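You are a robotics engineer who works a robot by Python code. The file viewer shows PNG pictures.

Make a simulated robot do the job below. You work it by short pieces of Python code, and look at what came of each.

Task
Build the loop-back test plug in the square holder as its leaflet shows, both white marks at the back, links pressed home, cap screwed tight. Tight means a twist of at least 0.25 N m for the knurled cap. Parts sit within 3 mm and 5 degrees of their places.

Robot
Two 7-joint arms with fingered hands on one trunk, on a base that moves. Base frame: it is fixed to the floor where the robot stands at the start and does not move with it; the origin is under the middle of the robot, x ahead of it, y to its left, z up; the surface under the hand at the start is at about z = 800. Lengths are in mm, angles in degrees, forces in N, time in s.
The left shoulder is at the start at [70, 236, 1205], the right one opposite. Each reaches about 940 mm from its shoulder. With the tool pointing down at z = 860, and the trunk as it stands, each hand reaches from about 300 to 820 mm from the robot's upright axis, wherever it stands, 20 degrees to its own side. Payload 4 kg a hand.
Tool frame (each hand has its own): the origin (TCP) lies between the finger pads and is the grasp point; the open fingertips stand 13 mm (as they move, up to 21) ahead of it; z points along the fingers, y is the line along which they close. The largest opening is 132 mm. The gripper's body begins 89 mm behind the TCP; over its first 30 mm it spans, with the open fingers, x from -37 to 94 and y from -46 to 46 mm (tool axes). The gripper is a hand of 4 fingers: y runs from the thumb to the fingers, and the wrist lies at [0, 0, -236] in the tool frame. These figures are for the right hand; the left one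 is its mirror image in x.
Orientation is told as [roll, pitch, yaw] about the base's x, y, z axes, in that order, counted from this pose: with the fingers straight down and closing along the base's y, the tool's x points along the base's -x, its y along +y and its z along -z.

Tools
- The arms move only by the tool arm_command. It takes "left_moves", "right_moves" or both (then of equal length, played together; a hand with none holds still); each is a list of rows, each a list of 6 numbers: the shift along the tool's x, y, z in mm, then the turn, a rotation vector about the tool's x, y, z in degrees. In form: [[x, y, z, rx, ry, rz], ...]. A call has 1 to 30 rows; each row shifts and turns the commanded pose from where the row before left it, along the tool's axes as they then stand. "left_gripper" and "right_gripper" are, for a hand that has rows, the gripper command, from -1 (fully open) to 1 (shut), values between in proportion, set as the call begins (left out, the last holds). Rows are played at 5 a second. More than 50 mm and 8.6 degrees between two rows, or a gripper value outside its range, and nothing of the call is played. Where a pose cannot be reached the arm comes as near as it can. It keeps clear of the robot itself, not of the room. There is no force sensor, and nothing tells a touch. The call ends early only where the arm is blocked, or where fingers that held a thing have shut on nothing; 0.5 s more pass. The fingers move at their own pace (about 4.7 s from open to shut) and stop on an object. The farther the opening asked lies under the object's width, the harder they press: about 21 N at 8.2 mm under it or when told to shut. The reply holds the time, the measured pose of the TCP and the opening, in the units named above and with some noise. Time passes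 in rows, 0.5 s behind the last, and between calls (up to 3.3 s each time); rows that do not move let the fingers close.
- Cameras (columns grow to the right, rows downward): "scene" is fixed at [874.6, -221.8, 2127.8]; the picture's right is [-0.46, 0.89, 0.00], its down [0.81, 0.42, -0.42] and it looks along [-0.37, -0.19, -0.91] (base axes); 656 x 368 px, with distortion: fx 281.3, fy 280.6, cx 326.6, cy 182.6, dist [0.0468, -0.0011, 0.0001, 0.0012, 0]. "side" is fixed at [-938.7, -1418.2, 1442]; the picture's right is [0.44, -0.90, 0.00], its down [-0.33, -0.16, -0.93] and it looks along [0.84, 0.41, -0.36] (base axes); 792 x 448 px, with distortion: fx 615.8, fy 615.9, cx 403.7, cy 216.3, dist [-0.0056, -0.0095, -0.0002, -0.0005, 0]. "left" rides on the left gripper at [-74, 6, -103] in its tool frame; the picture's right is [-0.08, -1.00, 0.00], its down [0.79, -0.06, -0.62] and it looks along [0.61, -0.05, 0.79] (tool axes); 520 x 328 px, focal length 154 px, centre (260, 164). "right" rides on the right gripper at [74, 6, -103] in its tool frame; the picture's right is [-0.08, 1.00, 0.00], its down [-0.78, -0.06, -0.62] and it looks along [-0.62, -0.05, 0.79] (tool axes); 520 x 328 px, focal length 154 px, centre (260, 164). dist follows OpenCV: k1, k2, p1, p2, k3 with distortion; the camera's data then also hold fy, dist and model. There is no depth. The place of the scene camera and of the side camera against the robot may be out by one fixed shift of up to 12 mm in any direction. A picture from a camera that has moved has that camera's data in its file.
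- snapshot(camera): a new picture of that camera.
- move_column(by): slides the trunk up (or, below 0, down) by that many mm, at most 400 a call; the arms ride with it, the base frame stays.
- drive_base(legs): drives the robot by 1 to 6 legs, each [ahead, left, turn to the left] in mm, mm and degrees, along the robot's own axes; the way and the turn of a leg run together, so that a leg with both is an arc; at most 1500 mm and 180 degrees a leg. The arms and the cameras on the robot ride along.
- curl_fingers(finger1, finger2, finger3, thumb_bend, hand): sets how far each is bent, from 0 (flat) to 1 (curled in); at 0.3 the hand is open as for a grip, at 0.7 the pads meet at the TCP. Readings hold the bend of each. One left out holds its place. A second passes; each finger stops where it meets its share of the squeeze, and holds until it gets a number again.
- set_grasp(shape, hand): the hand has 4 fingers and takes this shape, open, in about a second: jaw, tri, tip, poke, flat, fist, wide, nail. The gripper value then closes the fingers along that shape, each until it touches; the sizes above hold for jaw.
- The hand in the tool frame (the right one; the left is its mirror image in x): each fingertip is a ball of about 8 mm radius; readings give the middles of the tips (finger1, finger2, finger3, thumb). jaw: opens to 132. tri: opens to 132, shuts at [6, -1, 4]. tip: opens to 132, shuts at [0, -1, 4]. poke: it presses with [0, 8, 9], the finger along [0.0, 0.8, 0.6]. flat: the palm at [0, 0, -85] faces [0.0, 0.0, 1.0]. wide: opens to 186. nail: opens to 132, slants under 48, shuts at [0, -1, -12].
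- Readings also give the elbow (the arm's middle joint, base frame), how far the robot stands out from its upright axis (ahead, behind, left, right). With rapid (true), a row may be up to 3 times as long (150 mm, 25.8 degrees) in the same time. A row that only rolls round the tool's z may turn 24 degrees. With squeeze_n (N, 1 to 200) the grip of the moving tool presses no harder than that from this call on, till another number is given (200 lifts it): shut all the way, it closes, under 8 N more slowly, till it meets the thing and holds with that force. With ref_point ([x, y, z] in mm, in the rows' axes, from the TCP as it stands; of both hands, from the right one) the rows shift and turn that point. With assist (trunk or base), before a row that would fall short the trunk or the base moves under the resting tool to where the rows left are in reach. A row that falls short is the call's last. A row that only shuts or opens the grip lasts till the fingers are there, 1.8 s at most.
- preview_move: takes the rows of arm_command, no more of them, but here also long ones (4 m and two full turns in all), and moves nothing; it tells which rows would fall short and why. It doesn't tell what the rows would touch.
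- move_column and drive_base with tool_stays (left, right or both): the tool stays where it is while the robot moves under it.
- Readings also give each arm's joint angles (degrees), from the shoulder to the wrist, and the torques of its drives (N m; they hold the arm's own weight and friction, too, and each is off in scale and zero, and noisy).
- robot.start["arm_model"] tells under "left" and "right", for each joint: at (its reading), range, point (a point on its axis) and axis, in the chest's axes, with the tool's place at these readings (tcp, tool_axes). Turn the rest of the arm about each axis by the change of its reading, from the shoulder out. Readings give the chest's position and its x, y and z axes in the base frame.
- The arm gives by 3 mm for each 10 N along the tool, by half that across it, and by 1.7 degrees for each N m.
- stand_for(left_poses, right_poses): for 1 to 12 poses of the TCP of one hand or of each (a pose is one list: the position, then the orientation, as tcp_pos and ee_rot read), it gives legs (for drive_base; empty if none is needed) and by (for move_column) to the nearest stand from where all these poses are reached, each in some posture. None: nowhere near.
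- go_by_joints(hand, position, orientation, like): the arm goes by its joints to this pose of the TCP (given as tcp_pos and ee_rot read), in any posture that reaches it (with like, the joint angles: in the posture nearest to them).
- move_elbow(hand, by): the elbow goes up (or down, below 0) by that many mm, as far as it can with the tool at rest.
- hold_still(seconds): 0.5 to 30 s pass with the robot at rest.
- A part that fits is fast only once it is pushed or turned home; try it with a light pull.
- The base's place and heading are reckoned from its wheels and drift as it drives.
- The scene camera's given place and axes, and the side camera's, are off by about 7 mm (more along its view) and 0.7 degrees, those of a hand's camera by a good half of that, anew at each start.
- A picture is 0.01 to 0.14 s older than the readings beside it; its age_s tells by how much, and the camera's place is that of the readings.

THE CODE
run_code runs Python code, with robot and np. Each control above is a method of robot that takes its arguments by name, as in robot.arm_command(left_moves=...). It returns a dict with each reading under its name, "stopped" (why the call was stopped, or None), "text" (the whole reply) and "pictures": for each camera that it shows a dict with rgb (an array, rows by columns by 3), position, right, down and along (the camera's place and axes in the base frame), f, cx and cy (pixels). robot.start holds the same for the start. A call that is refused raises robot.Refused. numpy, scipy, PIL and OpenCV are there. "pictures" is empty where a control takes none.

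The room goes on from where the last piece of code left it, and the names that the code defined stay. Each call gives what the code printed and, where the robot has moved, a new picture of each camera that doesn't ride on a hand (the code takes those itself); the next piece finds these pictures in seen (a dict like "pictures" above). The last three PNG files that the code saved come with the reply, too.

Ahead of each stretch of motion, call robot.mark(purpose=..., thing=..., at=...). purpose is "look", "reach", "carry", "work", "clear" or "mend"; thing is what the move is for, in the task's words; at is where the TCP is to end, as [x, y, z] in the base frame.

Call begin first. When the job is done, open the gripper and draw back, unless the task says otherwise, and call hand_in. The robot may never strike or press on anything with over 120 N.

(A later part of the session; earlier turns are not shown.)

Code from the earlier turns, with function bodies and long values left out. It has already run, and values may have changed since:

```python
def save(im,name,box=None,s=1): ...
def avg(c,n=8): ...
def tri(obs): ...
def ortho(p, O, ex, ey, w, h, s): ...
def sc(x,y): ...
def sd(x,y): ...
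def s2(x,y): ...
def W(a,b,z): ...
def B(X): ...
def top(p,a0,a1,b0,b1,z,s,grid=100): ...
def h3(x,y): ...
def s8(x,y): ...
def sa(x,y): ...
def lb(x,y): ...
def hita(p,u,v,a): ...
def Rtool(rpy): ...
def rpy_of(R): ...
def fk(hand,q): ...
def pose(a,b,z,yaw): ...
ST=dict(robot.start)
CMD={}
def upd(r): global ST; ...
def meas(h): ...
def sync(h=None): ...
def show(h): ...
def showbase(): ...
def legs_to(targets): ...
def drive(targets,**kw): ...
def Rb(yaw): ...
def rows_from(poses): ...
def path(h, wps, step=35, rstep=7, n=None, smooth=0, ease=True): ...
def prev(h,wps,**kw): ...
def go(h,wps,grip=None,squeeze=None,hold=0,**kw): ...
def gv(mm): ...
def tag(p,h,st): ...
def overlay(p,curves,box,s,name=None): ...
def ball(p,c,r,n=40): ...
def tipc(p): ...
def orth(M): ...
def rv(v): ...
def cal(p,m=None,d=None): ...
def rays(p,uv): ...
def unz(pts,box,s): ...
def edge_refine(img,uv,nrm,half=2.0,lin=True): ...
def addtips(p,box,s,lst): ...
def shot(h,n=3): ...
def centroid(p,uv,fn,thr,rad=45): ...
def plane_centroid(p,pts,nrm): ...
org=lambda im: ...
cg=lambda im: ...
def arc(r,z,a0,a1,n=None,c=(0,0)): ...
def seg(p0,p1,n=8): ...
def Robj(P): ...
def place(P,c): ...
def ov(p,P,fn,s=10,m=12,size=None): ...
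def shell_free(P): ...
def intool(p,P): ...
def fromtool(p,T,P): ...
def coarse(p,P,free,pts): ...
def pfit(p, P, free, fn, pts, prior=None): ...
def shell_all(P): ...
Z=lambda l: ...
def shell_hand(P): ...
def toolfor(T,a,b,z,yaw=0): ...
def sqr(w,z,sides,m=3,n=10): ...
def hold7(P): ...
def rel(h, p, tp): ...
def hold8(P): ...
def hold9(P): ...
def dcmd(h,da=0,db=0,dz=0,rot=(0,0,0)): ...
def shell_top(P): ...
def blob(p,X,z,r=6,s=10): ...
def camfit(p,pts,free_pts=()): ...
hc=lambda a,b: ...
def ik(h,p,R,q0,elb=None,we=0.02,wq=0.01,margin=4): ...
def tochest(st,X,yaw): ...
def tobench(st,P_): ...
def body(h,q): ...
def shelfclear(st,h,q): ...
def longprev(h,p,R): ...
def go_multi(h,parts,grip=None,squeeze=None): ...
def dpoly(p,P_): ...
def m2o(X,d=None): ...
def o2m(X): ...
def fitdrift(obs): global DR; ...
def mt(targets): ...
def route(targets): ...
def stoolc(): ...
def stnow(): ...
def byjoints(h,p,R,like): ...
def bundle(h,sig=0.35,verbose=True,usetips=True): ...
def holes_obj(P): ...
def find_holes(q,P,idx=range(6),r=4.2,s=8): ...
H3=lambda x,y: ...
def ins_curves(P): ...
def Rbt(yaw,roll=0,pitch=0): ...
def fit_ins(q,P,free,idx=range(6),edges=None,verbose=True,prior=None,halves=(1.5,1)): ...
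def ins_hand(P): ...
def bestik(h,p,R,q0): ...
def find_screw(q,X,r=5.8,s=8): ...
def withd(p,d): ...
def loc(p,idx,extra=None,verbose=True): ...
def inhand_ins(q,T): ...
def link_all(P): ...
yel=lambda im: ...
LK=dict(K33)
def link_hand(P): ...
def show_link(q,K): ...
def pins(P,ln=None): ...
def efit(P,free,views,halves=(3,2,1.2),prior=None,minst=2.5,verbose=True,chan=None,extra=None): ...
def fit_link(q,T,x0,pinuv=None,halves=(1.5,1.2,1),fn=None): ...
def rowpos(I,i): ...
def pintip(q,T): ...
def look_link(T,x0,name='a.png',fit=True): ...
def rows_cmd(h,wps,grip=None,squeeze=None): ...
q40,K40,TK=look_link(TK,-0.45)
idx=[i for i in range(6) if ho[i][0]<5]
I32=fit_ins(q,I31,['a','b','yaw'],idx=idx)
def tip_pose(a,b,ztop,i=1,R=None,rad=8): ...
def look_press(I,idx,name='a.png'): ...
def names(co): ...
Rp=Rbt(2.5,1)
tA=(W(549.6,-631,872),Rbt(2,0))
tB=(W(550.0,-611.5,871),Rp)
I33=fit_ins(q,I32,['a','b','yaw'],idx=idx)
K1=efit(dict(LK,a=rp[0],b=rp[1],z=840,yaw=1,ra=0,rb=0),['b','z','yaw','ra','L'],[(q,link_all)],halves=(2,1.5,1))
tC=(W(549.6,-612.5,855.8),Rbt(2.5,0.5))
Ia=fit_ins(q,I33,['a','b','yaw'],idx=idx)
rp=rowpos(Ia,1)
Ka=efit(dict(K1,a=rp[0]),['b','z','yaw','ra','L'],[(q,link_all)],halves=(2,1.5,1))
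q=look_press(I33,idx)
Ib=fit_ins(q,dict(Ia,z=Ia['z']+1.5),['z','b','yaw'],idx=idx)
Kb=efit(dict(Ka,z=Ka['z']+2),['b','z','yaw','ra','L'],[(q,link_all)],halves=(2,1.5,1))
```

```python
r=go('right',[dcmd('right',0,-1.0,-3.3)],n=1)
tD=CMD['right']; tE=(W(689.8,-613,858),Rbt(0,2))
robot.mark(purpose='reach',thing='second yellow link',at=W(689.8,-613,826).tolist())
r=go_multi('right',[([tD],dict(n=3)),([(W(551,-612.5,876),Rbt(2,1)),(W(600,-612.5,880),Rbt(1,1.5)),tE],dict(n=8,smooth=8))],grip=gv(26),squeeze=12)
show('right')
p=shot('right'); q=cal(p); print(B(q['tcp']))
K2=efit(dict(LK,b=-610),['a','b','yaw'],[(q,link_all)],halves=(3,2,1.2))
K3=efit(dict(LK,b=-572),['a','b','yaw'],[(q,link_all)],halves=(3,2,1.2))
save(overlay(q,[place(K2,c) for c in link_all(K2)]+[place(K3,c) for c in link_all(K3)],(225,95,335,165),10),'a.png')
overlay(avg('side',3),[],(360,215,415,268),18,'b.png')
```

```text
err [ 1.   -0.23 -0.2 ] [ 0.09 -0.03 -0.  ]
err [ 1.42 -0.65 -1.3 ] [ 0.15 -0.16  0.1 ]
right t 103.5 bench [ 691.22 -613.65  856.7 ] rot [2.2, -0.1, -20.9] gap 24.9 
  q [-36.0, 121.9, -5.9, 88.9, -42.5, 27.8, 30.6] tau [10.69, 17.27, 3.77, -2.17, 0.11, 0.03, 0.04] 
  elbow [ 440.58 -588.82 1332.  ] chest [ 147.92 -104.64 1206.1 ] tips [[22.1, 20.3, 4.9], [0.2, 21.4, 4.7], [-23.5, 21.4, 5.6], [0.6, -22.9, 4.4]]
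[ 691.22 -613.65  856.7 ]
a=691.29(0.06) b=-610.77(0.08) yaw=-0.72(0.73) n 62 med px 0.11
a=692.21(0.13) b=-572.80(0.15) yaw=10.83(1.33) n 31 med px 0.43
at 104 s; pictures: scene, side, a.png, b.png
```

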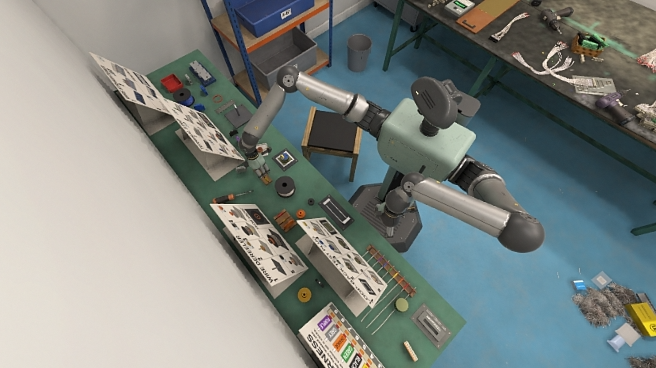

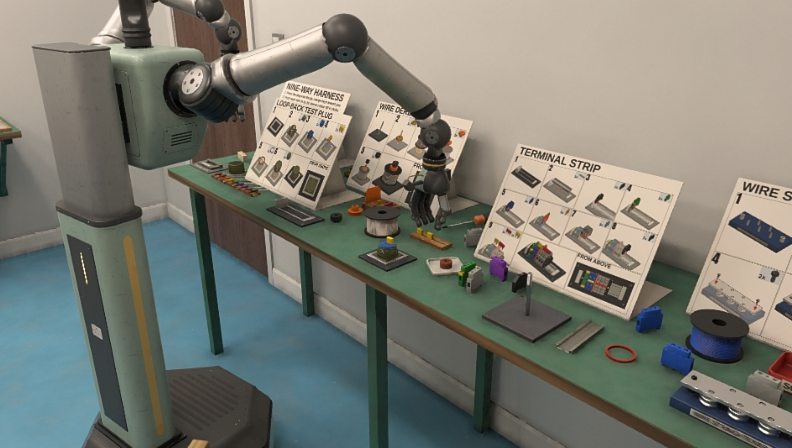

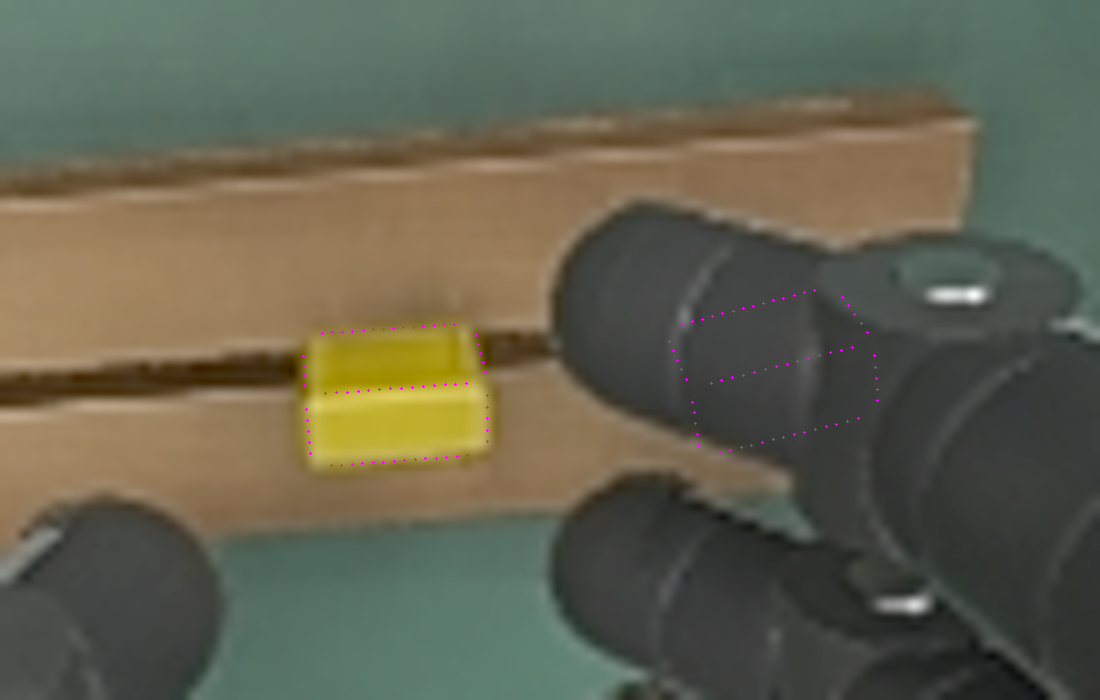

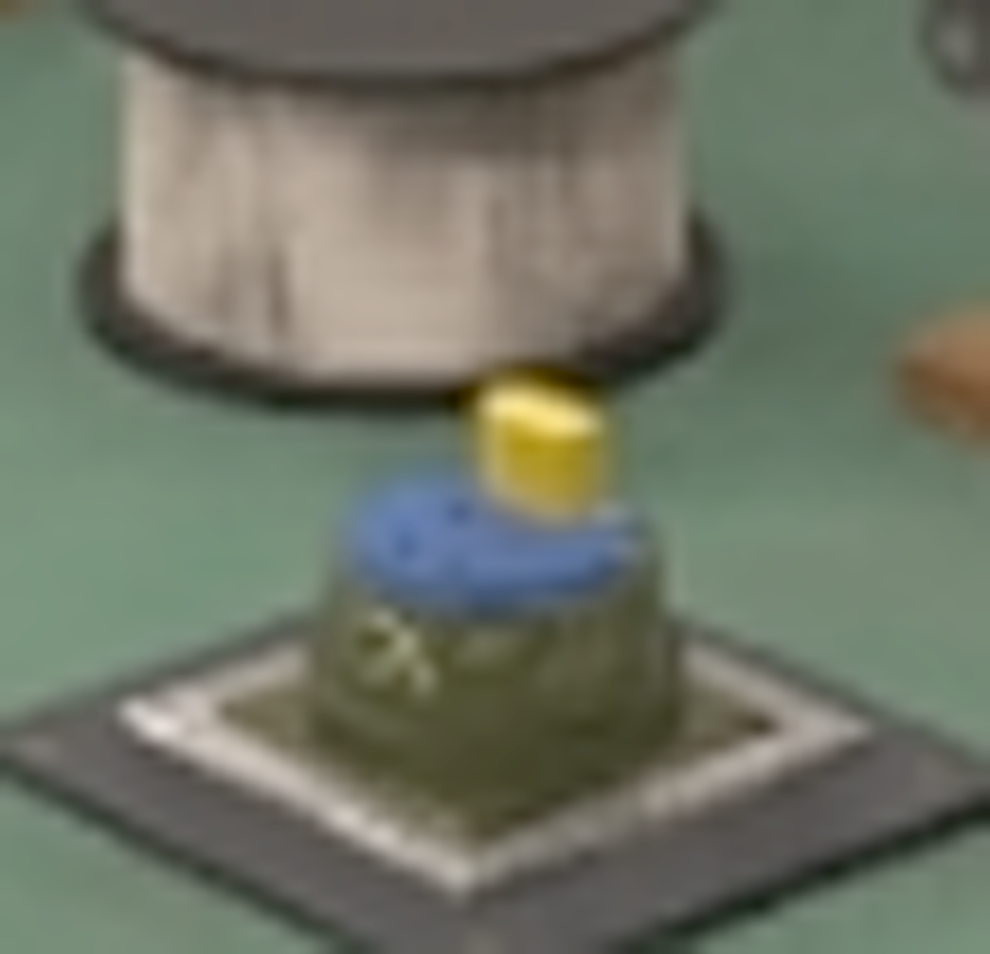

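```python
Rk=Rbt(-0.3,2.2)
w1=(W(689.9,-614.3,830.0),Rk); w2=(W(689.9,-618.3,826.2),Rk)
r=go_multi('right',[([w1],dict(n=3)),([w2],dict(n=2))],squeeze=9)
p=shot('right'); q=cal(p); print(B(q['tcp']))
save(overlay(q,[],(225,95,335,185),10),'b.png')
show('right')
```

```text
err [0.07 0.1  1.6 ] [-0.06  0.13 -0.3 ]
[ 689.97 -618.2   827.8 ]
right t 105.0 bench [ 689.97 -618.2   827.8 ] rot [2.1, 0.1, -21.6] gap 25.1 
  q [-42.4, 120.8, -3.3, 86.6, -39.8, 26.5, 31.3] tau [10.4, 14.9, 2.82, -2.24, 0.02, -0.18, -0.01] 
  elbow [ 454.56 -587.85 1316.9 ] chest [ 147.21 -104.16 1206.  ] tips [[22.1, 20.3, 4.9], [0.2, 21.4, 4.7], [-23.5, 21.4, 5.6], [0.0, -21.4, 2.6]]
at 105 s; pictures: scene, side, b.png
```

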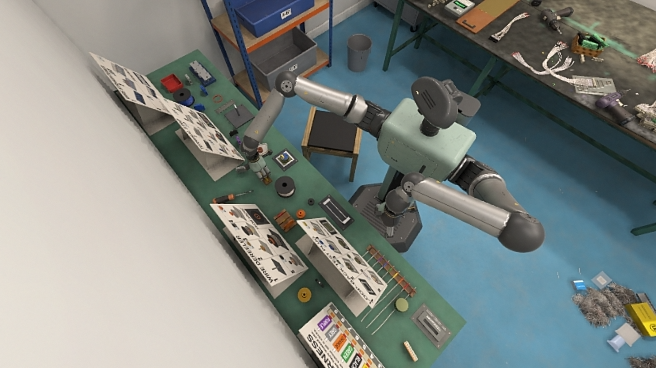

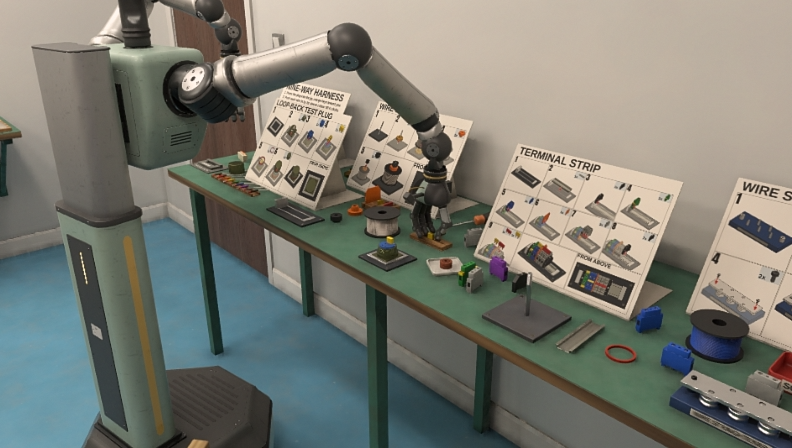

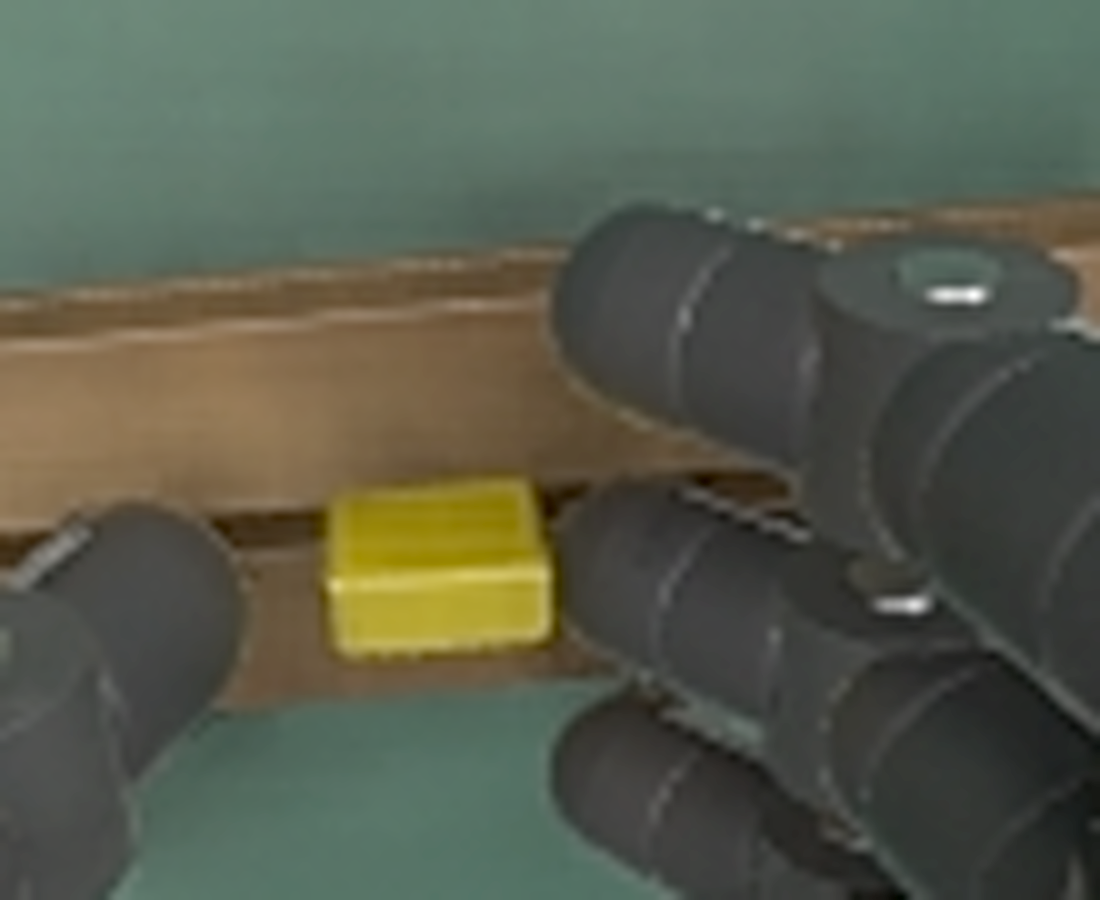

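```python
r=go('right',[dcmd('right',0.2,0,1.5)],n=1)
r=upd(robot.curl_fingers(finger2=0.66,thumb_bend=0.72,hand='right'))
show('right'); print(ST['right_bend'])
p=shot('right'); q=cal(p); print(B(q['tcp']))
Kr=efit(dict(K2,b=B(q['tcp'])[1]+3.5,a=B(q['tcp'])[0]),['a','b','yaw','ra','L'],[(q,link_all)],halves=(3,2,1.2)); Tr=show_link(q,Kr)
save(overlay(q,[place(Kr,c) for c in link_all(Kr)],(238,112,300,172),18),'b.png')
```

```text
err [-2.13  0.84 -1.1 ] [ 0.02  0.32 -0.3 ]
right t 106.4 bench [ 690.22 -618.85  827.8 ] rot [2.0, 0.0, -21.4] gap 32.6 
  q [-42.1, 120.8, -3.5, 86.7, -40.0, 26.4, 31.2] tau [9.93, 16.05, 3.68, -1.29, 0.44, 0.29, 0.05] 
  elbow [ 454.42 -591.11 1316.7 ] chest [ 147.22 -104.48 1206.  ] tips [[22.1, 20.3, 4.9], [0.1, 13.9, 5.9], [-23.5, 21.4, 5.6], [-0.3, -20.4, 3.6]]
[0.62, 0.65, 0.62, 0.65]
[ 690.22 -618.85  827.8 ]
a=692.45(0.07) b=-614.52(0.36) yaw=6.93(1.50) ra=12.89(1.87) L=15.83(0.26) n 55 med px 0.16
   top centre in tool [-2.22  1.24  3.78] up [-0.   -0.19 -0.98] long [ 0.13  0.97 -0.19]
at 107 s; pictures: scene, side, b.png
```

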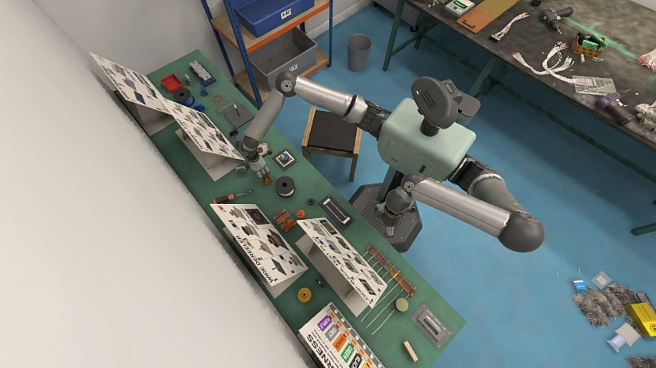

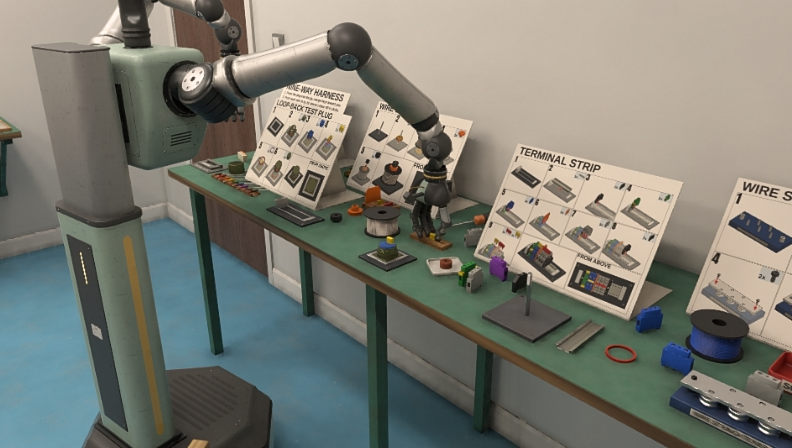

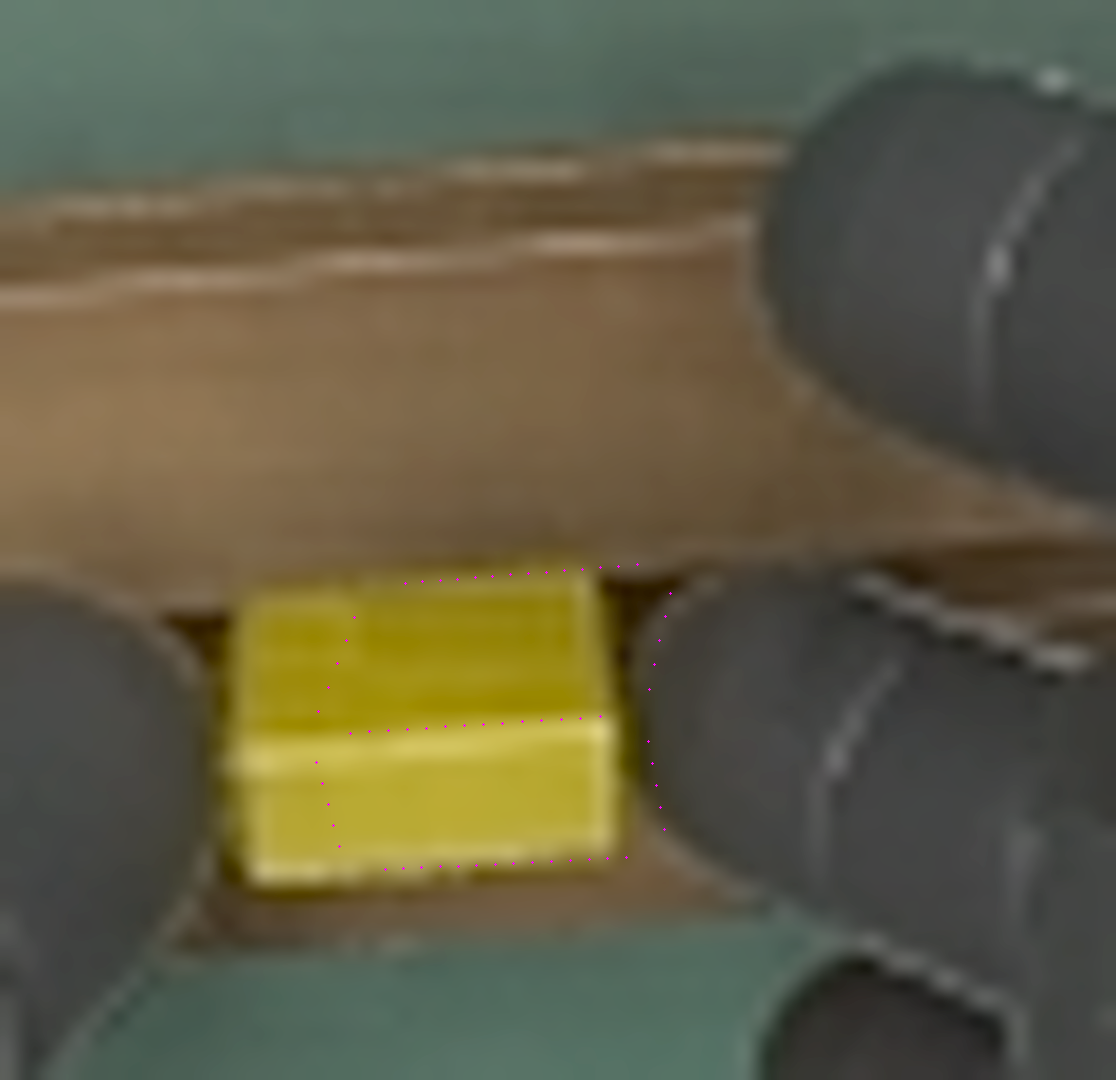

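```python
r=upd(robot.snapshot(camera='right'))
show('right'); print(ST['right_bend'])
p=shot('right'); q=cal(p); print(B(q['tcp']))
Kr=efit(dict(K2,b=B(q['tcp'])[1]-2,a=B(q['tcp'])[0]+2),['a','b','yaw','ra','L'],[(q,link_all)],halves=(3,2,1.2)); Tr=show_link(q,Kr)
save(overlay(q,[place(Kr,c) for c in link_all(Kr)],(228,112,290,172),18),'b.png')
overlay(avg('side',3),[],(400,205,455,258),18,'a.png')
```

```text
right t 106.4 bench [ 690.22 -618.85  827.8 ] rot [2.0, 0.0, -21.4] gap 32.6 
  q [-42.1, 120.8, -3.5, 86.7, -40.0, 26.4, 31.2] tau [9.93, 16.05, 3.68, -1.29, 0.44, 0.29, 0.05] 
  elbow [ 454.42 -591.11 1316.7 ] chest [ 147.22 -104.48 1206.  ] tips [[22.1, 20.3, 4.9], [0.1, 13.9, 5.9], [-23.5, 21.4, 5.6], [-0.3, -20.4, 3.6]]
[0.62, 0.65, 0.62, 0.65]
[ 690.22 -618.85  827.8 ]
a=692.24(0.05) b=-620.25(0.25) yaw=0.20(1.07) ra=0.23(1.22) L=17.52(0.12) n 62 med px 0.10
   top centre in tool [-2.03 -1.55  3.35] up [ 0.    0.03 -1.  ] long [0.01 1.   0.03]
at 107 s; pictures: b.png, a.png
```

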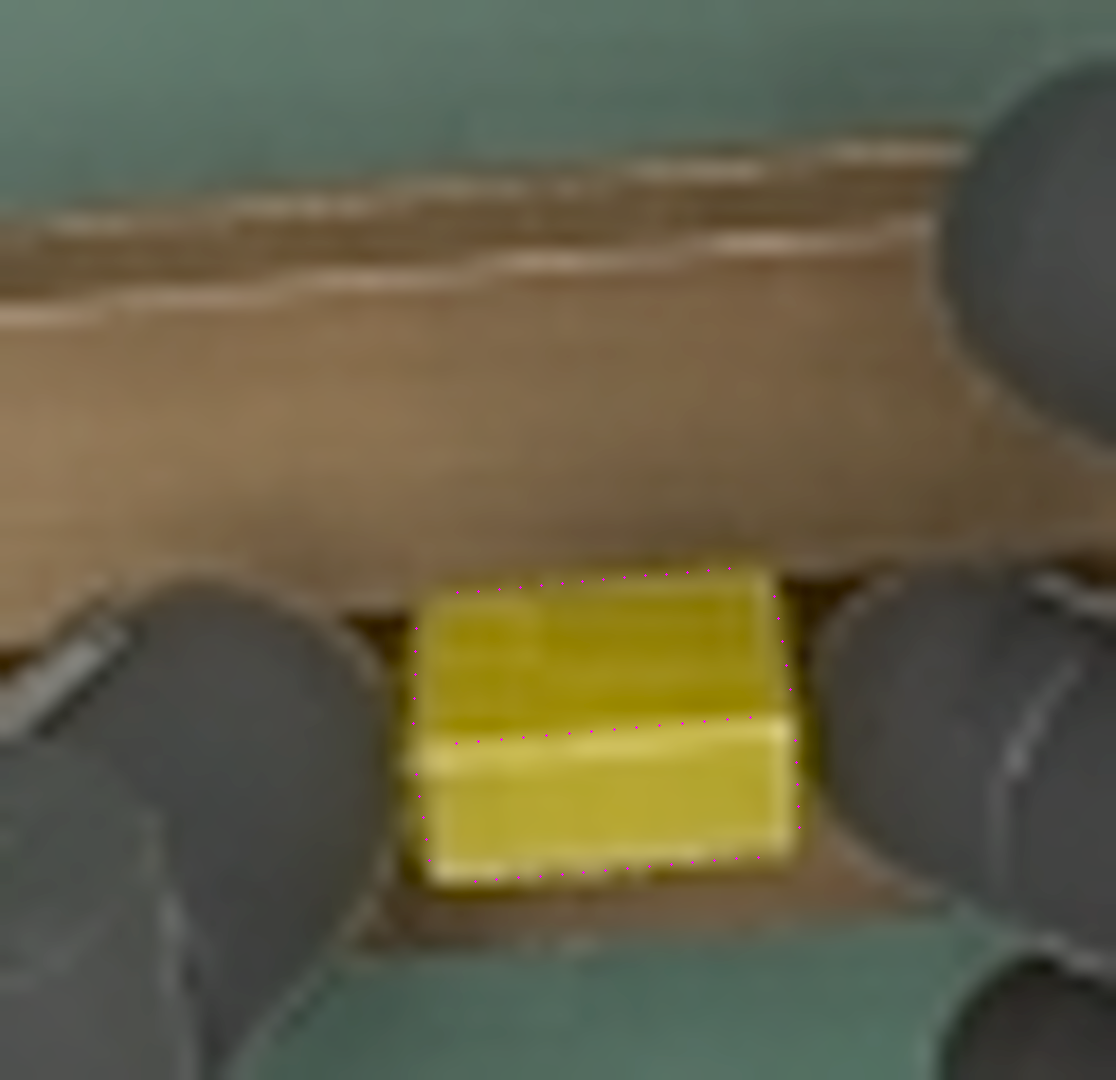

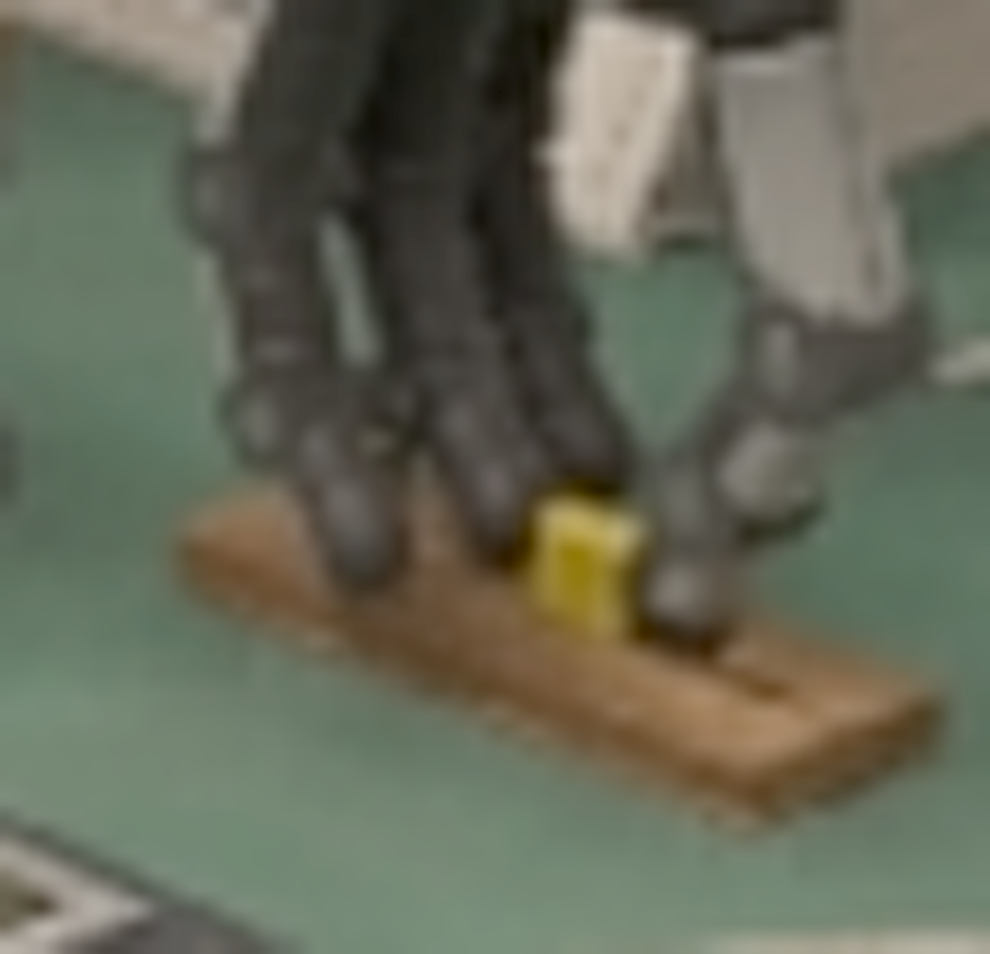

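```python
robot.mark(purpose='carry',thing='second yellow link',at=W(540,-614,856).tolist())
r=rows_cmd('right',[dcmd('right',0,0.5,1),dcmd('right',0,0.5,2),dcmd('right',0,0,4)])
show('right'); print(ST['right_bend'])
p=shot('right'); q=cal(p); print(B(q['tcp']))
save(overlay(q,[],(228,112,290,172),18),'b.png')
overlay(avg('side',3),[],(400,205,455,258),18,'a.png')
```

```text
err [ 0.42 -1.61 -1.1 ] [ 0.04  0.09 -0.2 ]
right t 107.4 bench [ 690.52 -619.91  830.6 ] rot [2.2, 0.1, -21.5] gap 32.2 
  q [-41.5, 120.8, -3.6, 86.7, -40.2, 26.8, 31.1] tau [10.33, 17.55, 3.96, -2.55, 0.0, 0.16, 0.07] 
  elbow [ 449.62 -589.21 1318.4 ] chest [ 147.48 -104.6  1205.9 ] tips [[22.1, 20.3, 4.9], [0.4, 15.4, 6.1], [-23.5, 21.4, 5.6], [-0.3, -20.4, 3.6]]
[0.62, 0.66, 0.62, 0.65]
[ 690.52 -619.91  830.6 ]
at 107 s; pictures: scene, side, b.png, a.png
```

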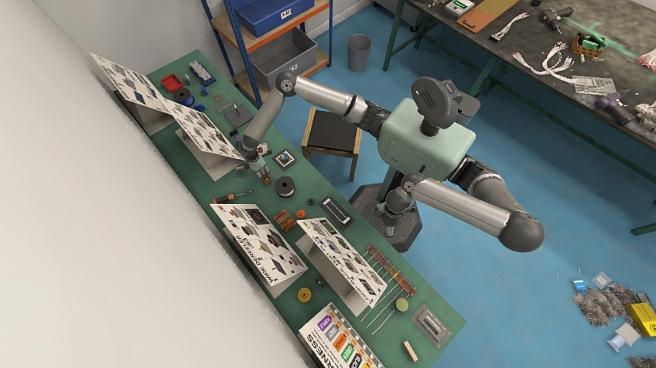

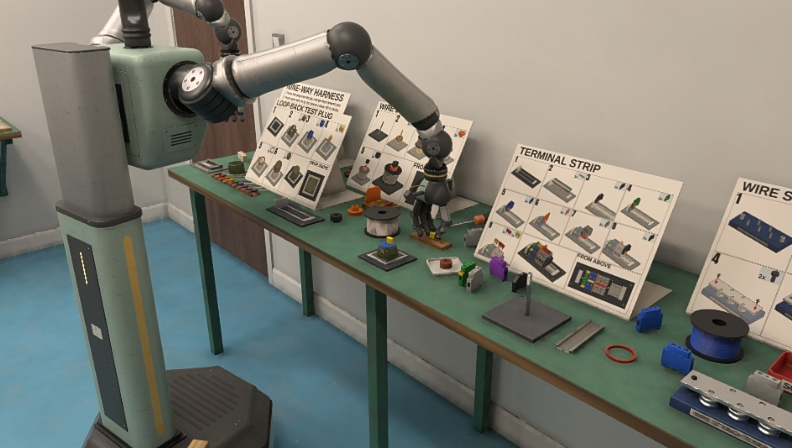

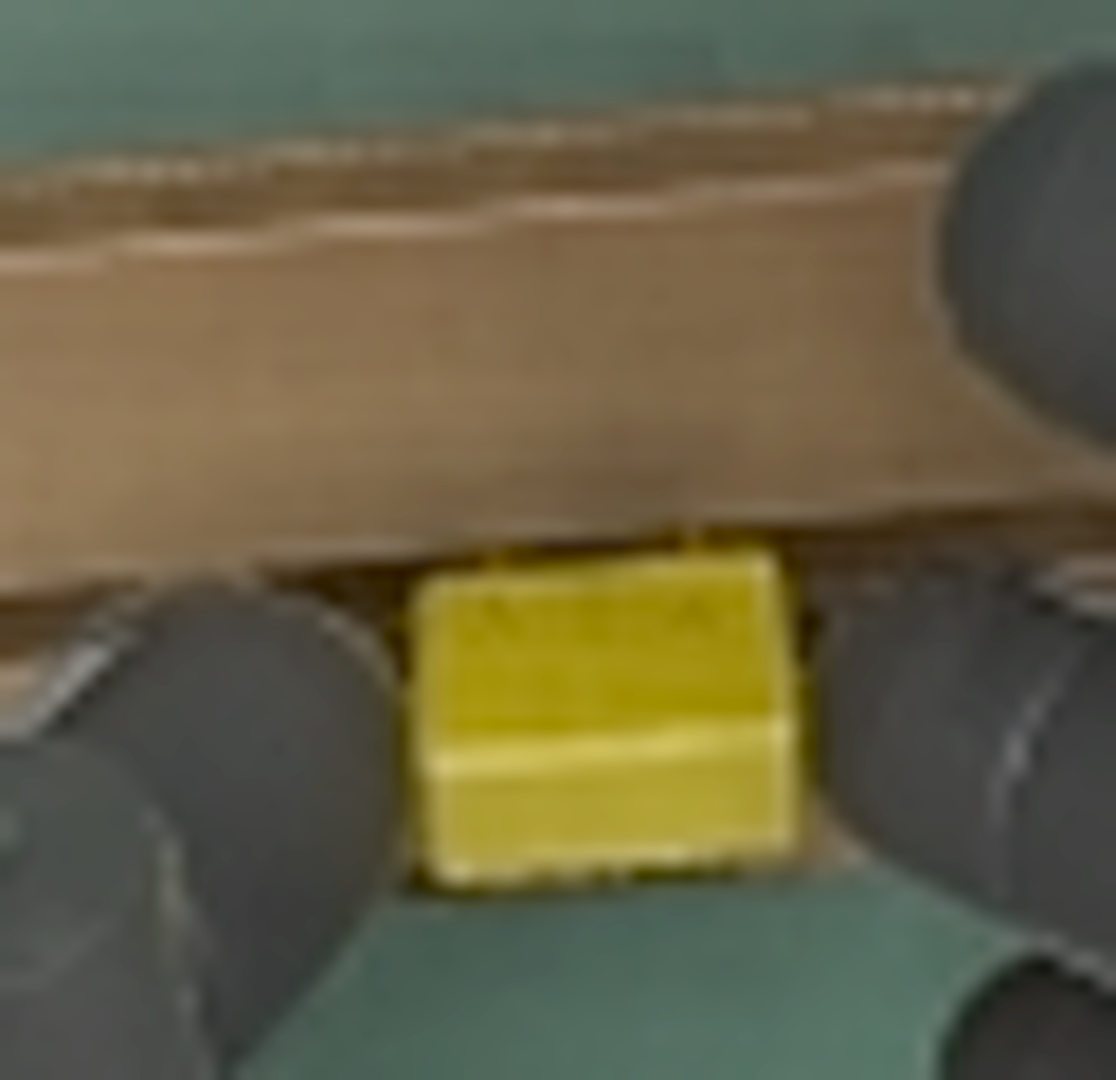

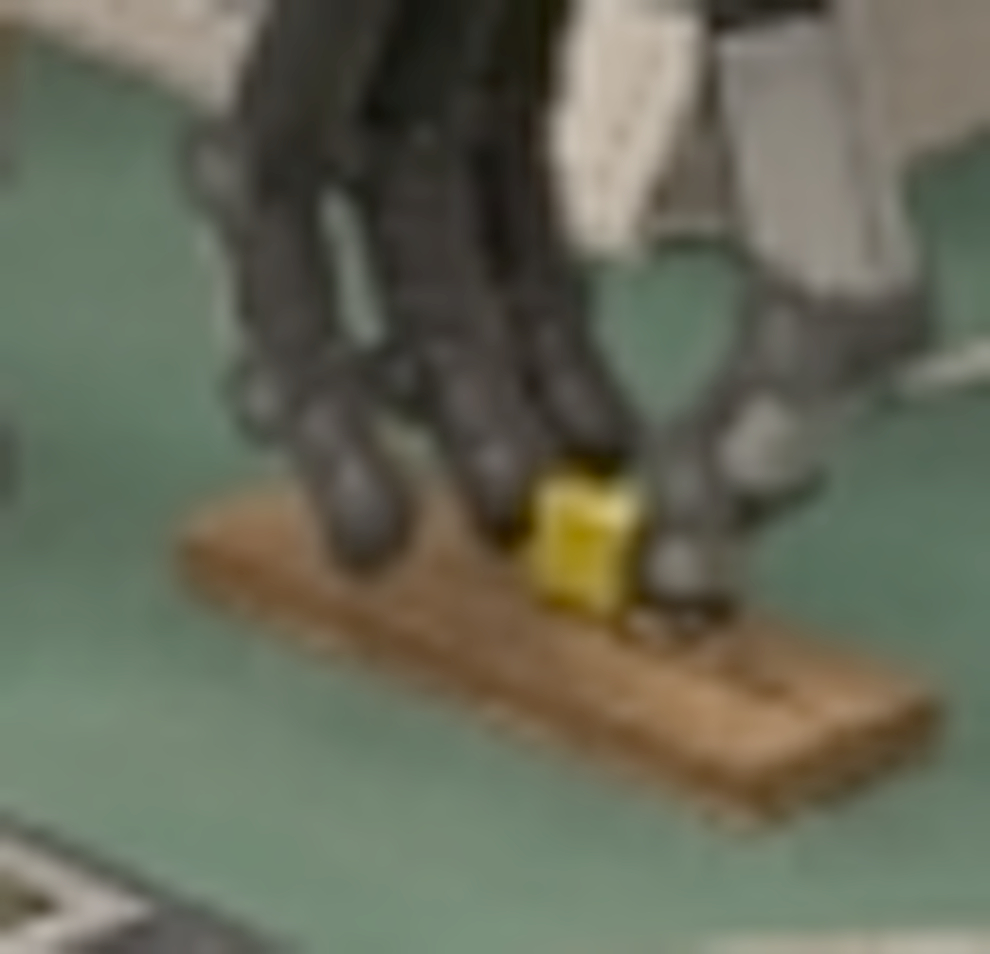

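```python
for x0 in (-0.5,-1.2,-2):
    Kt,Tt=fit_link(q,Tr,x0,halves=(2,1.5,1.2,1))
save(overlay(q,[place(Kt,c) for c in link_hand(Kt)],(228,112,290,172),18),'b.png')
```

```text
a=690.34(0.14) b=-621.16(0.20) z=815.73(0.17) yaw=-0.24(1.02) ra=0.18(0.97) rb=3.87(0.60) L=17.08(0.11) n 63 med px 0.10
   top centre in tool [-0.74 -1.34  1.45] up [-0.07  0.03 -1.  ] long [0.   1.   0.03]
   pin tips [ 689.77 -621.14  807.25]
a=690.98(0.14) b=-621.19(0.20) z=814.73(0.17) yaw=-0.25(1.03) ra=0.09(0.98) rb=4.12(0.60) L=17.23(0.11) n 63 med px 0.10
   top centre in tool [-1.44 -1.38  2.46] up [-0.07  0.04 -1.  ] long [0.   1.   0.04]
   pin tips [ 690.37 -621.18  806.25]
a=691.69(0.14) b=-621.18(0.20) z=813.57(0.17) yaw=-0.10(1.06) ra=0.18(0.99) rb=4.52(0.62) L=17.43(0.11) n 63 med px 0.10
   top centre in tool [-2.24 -1.42  3.62] up [-0.08  0.04 -1.  ] long [0.01 1.   0.03]
   pin tips [ 691.02 -621.15  805.1 ]
at 107 s; pictures: b.png
```

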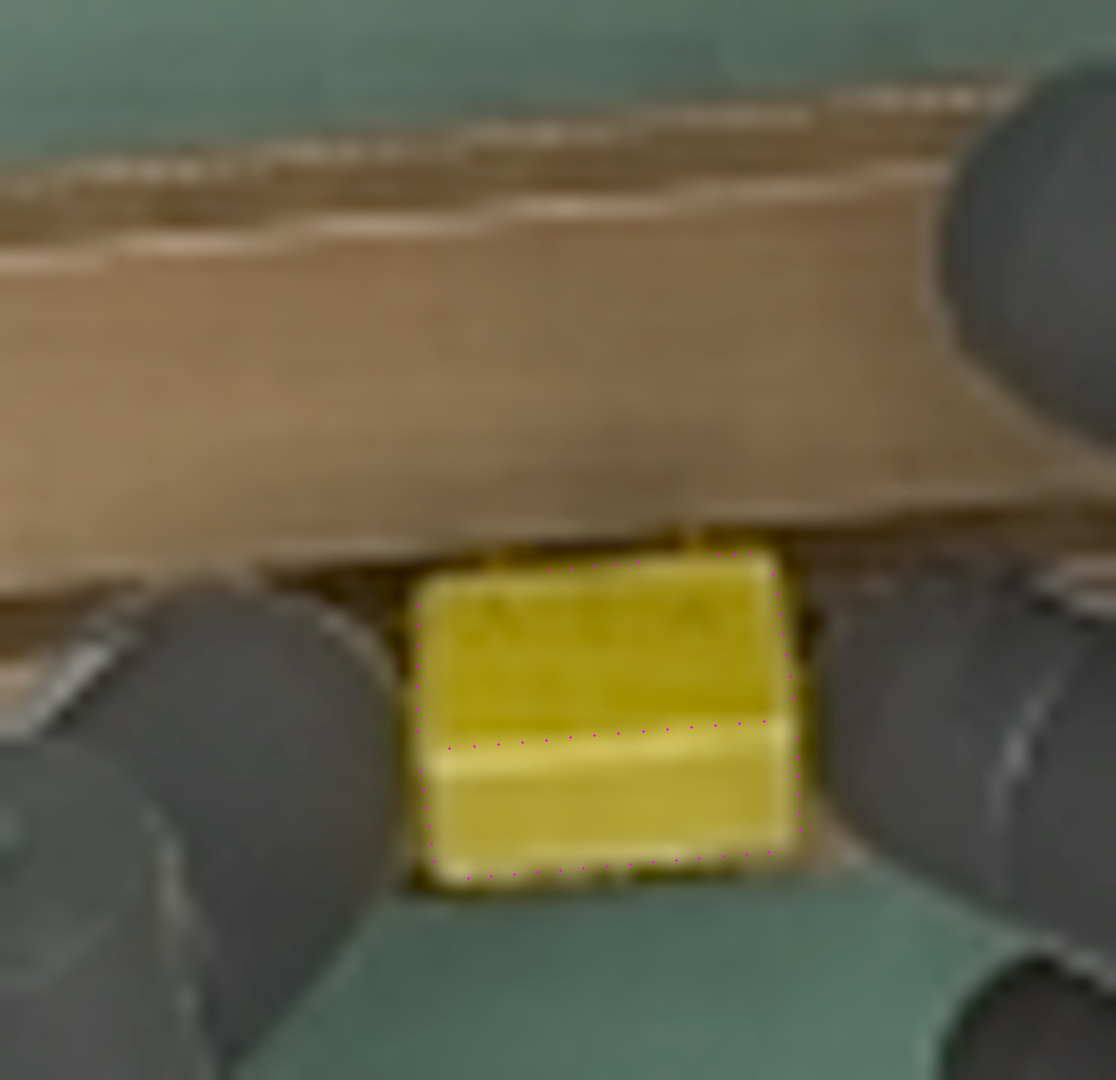

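```python
r=upd(robot.curl_fingers(finger2=0.685,thumb_bend=0.69,hand='right'))
print(ST['right_bend'],ST['right_fingertips'],ST['right_finger_gap'])
p=shot('right'); q=cal(p); print(B(q['tcp']))
Kt,Tt2=fit_link(q,(Tt[0]+np.array([0.8,1.0,-1]),Tt[1]),-1.2,halves=(2.5,2,1.5,1.2,1))
save(overlay(q,[place(Kt,c) for c in link_hand(Kt)],(228,112,290,172),18),'b.png')
```

```text
[0.62, 0.63, 0.62, 0.69] [[22.1, 20.3, 4.9], [-0.1, 17.6, 7.6], [-23.5, 21.4, 5.6], [0.2, -13.2, 3.8]] 25.9
[ 690.5  -620.14  830.4 ]
a=691.02(0.14) b=-612.52(0.24) z=813.36(0.17) yaw=3.61(1.58) ra=-2.37(1.13) rb=4.32(0.63) L=7.71(0.12) n 59 med px 0.12
   top centre in tool [-1.47  8.04  3.98] up [-0.07  0.08 -0.99] long [0.07 0.99 0.07]
   pin tips [ 690.38 -612.87  804.89]
at 108 s; pictures: scene, side, b.png
```

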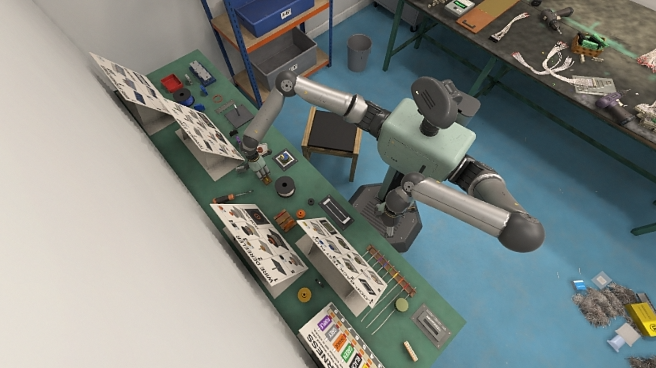

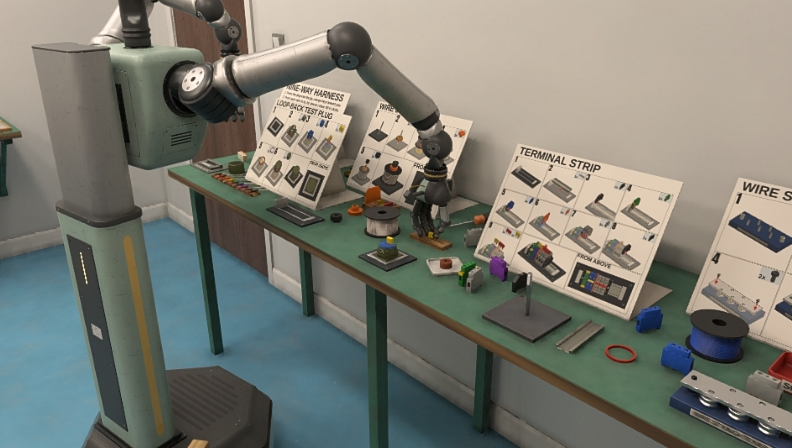

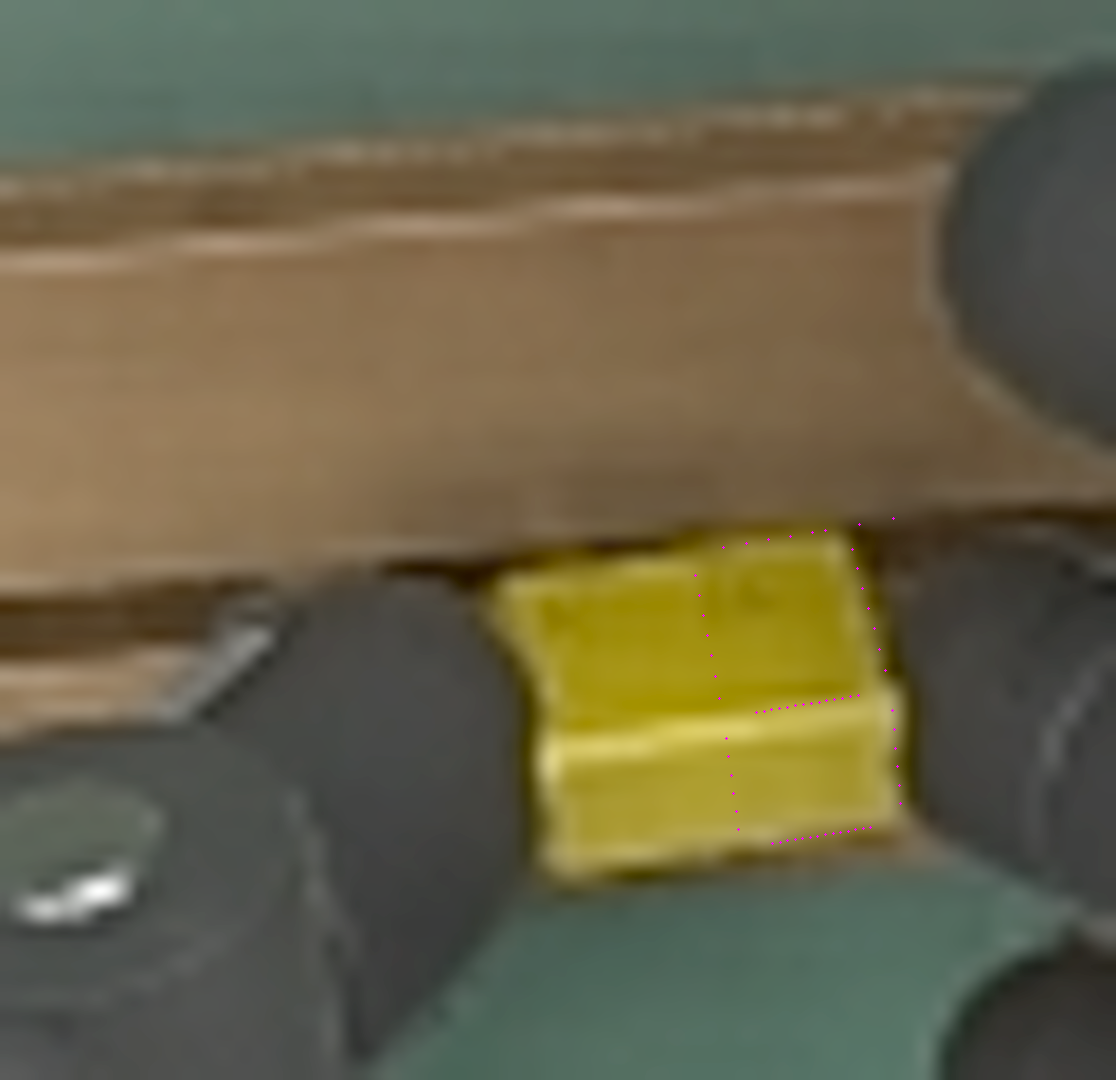

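```python
Kt,T2a=fit_link(q,(TK[0]+np.array([0,-1.5,0.5]),TK[1]@rv([0,4,0])),-1.2,halves=(2.5,2,1.5,1.2,1))
save(overlay(q,[place(Kt,c) for c in link_hand(Kt)],(238,112,300,172),18),'b.png')
assert 16.5<Kt['L']<18.3
tp=toolfor(T2a,540.0,-611.2,864,yaw=1); print(B(tp[0]),rpy_of(tp[1]))
OFFC=W(-1.0,0.1,1.4)
r=go_multi('right',[([dcmd('right',0,0,14)],dict(n=2)),([(W(675,-618,862),Rbt(0,4,-1)),(W(590,-617,888),tp[1]),(tp[0]+OFFC,tp[1])],dict(n=8,smooth=15))])
p=shot('right'); q=loc(p,[0,1]); print(B(q['tcp']),B(CMD['right'][0]))
I34=fit_ins(q,I33,['a','b','yaw'],idx=[0,1],halves=(1.5,1.2,1)); print(rowpos(I34,0))
Kt,T2b=fit_link(q,T2a,-1.2,halves=(2,1.5,1.2,1))
save(overlay(q,[place(Kt,c) for c in link_hand(Kt)]+[place(I34,holes_obj(I34))],(238,105,300,172),16),'a.png')
```

```text
a=691.05(0.14) b=-617.58(0.22) z=813.96(0.17) yaw=-0.56(1.12) ra=-5.48(1.10) rb=3.89(0.61) L=16.59(0.13) n 62 med px 0.12
   top centre in tool [-1.43  3.73  3.27] up [-0.06  0.13 -0.99] long [0.   0.99 0.13]
   pin tips [ 690.47 -618.39  805.52]
[ 538.46 -615.36  880.04] [  7.6   -3.68 -20.13]
err [ 0.14  0.27 -0.64] [-0.07  0.11 -0.17]
loc d [ 1.14 -0.01 -0.3 ] [-0.03 -0.05  0.01] rad [3.3 3.2] res [-0.02  0.    0.02  0.01]
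[ 538.74 -615.    880.5 ] [ 537.46 -615.26  881.44]
a=541.13(0.08) b=-610.57(0.18) yaw=2.24(0.86) n 4 rms 0.01
[ 540.13 -610.61  838.72]
a=540.24(0.14) b=-610.21(0.27) z=865.39(0.16) yaw=0.57(1.29) ra=-6.60(1.26) rb=-0.19(0.61) L=16.47(0.17) n 62 med px 0.13
   top centre in tool [-1.42  6.01  2.71] up [-0.06  0.24 -0.97] long [0.   0.97 0.24]
   pin tips [ 540.27 -611.18  856.95]
at 111 s; pictures: scene, side, b.png, a.png
```

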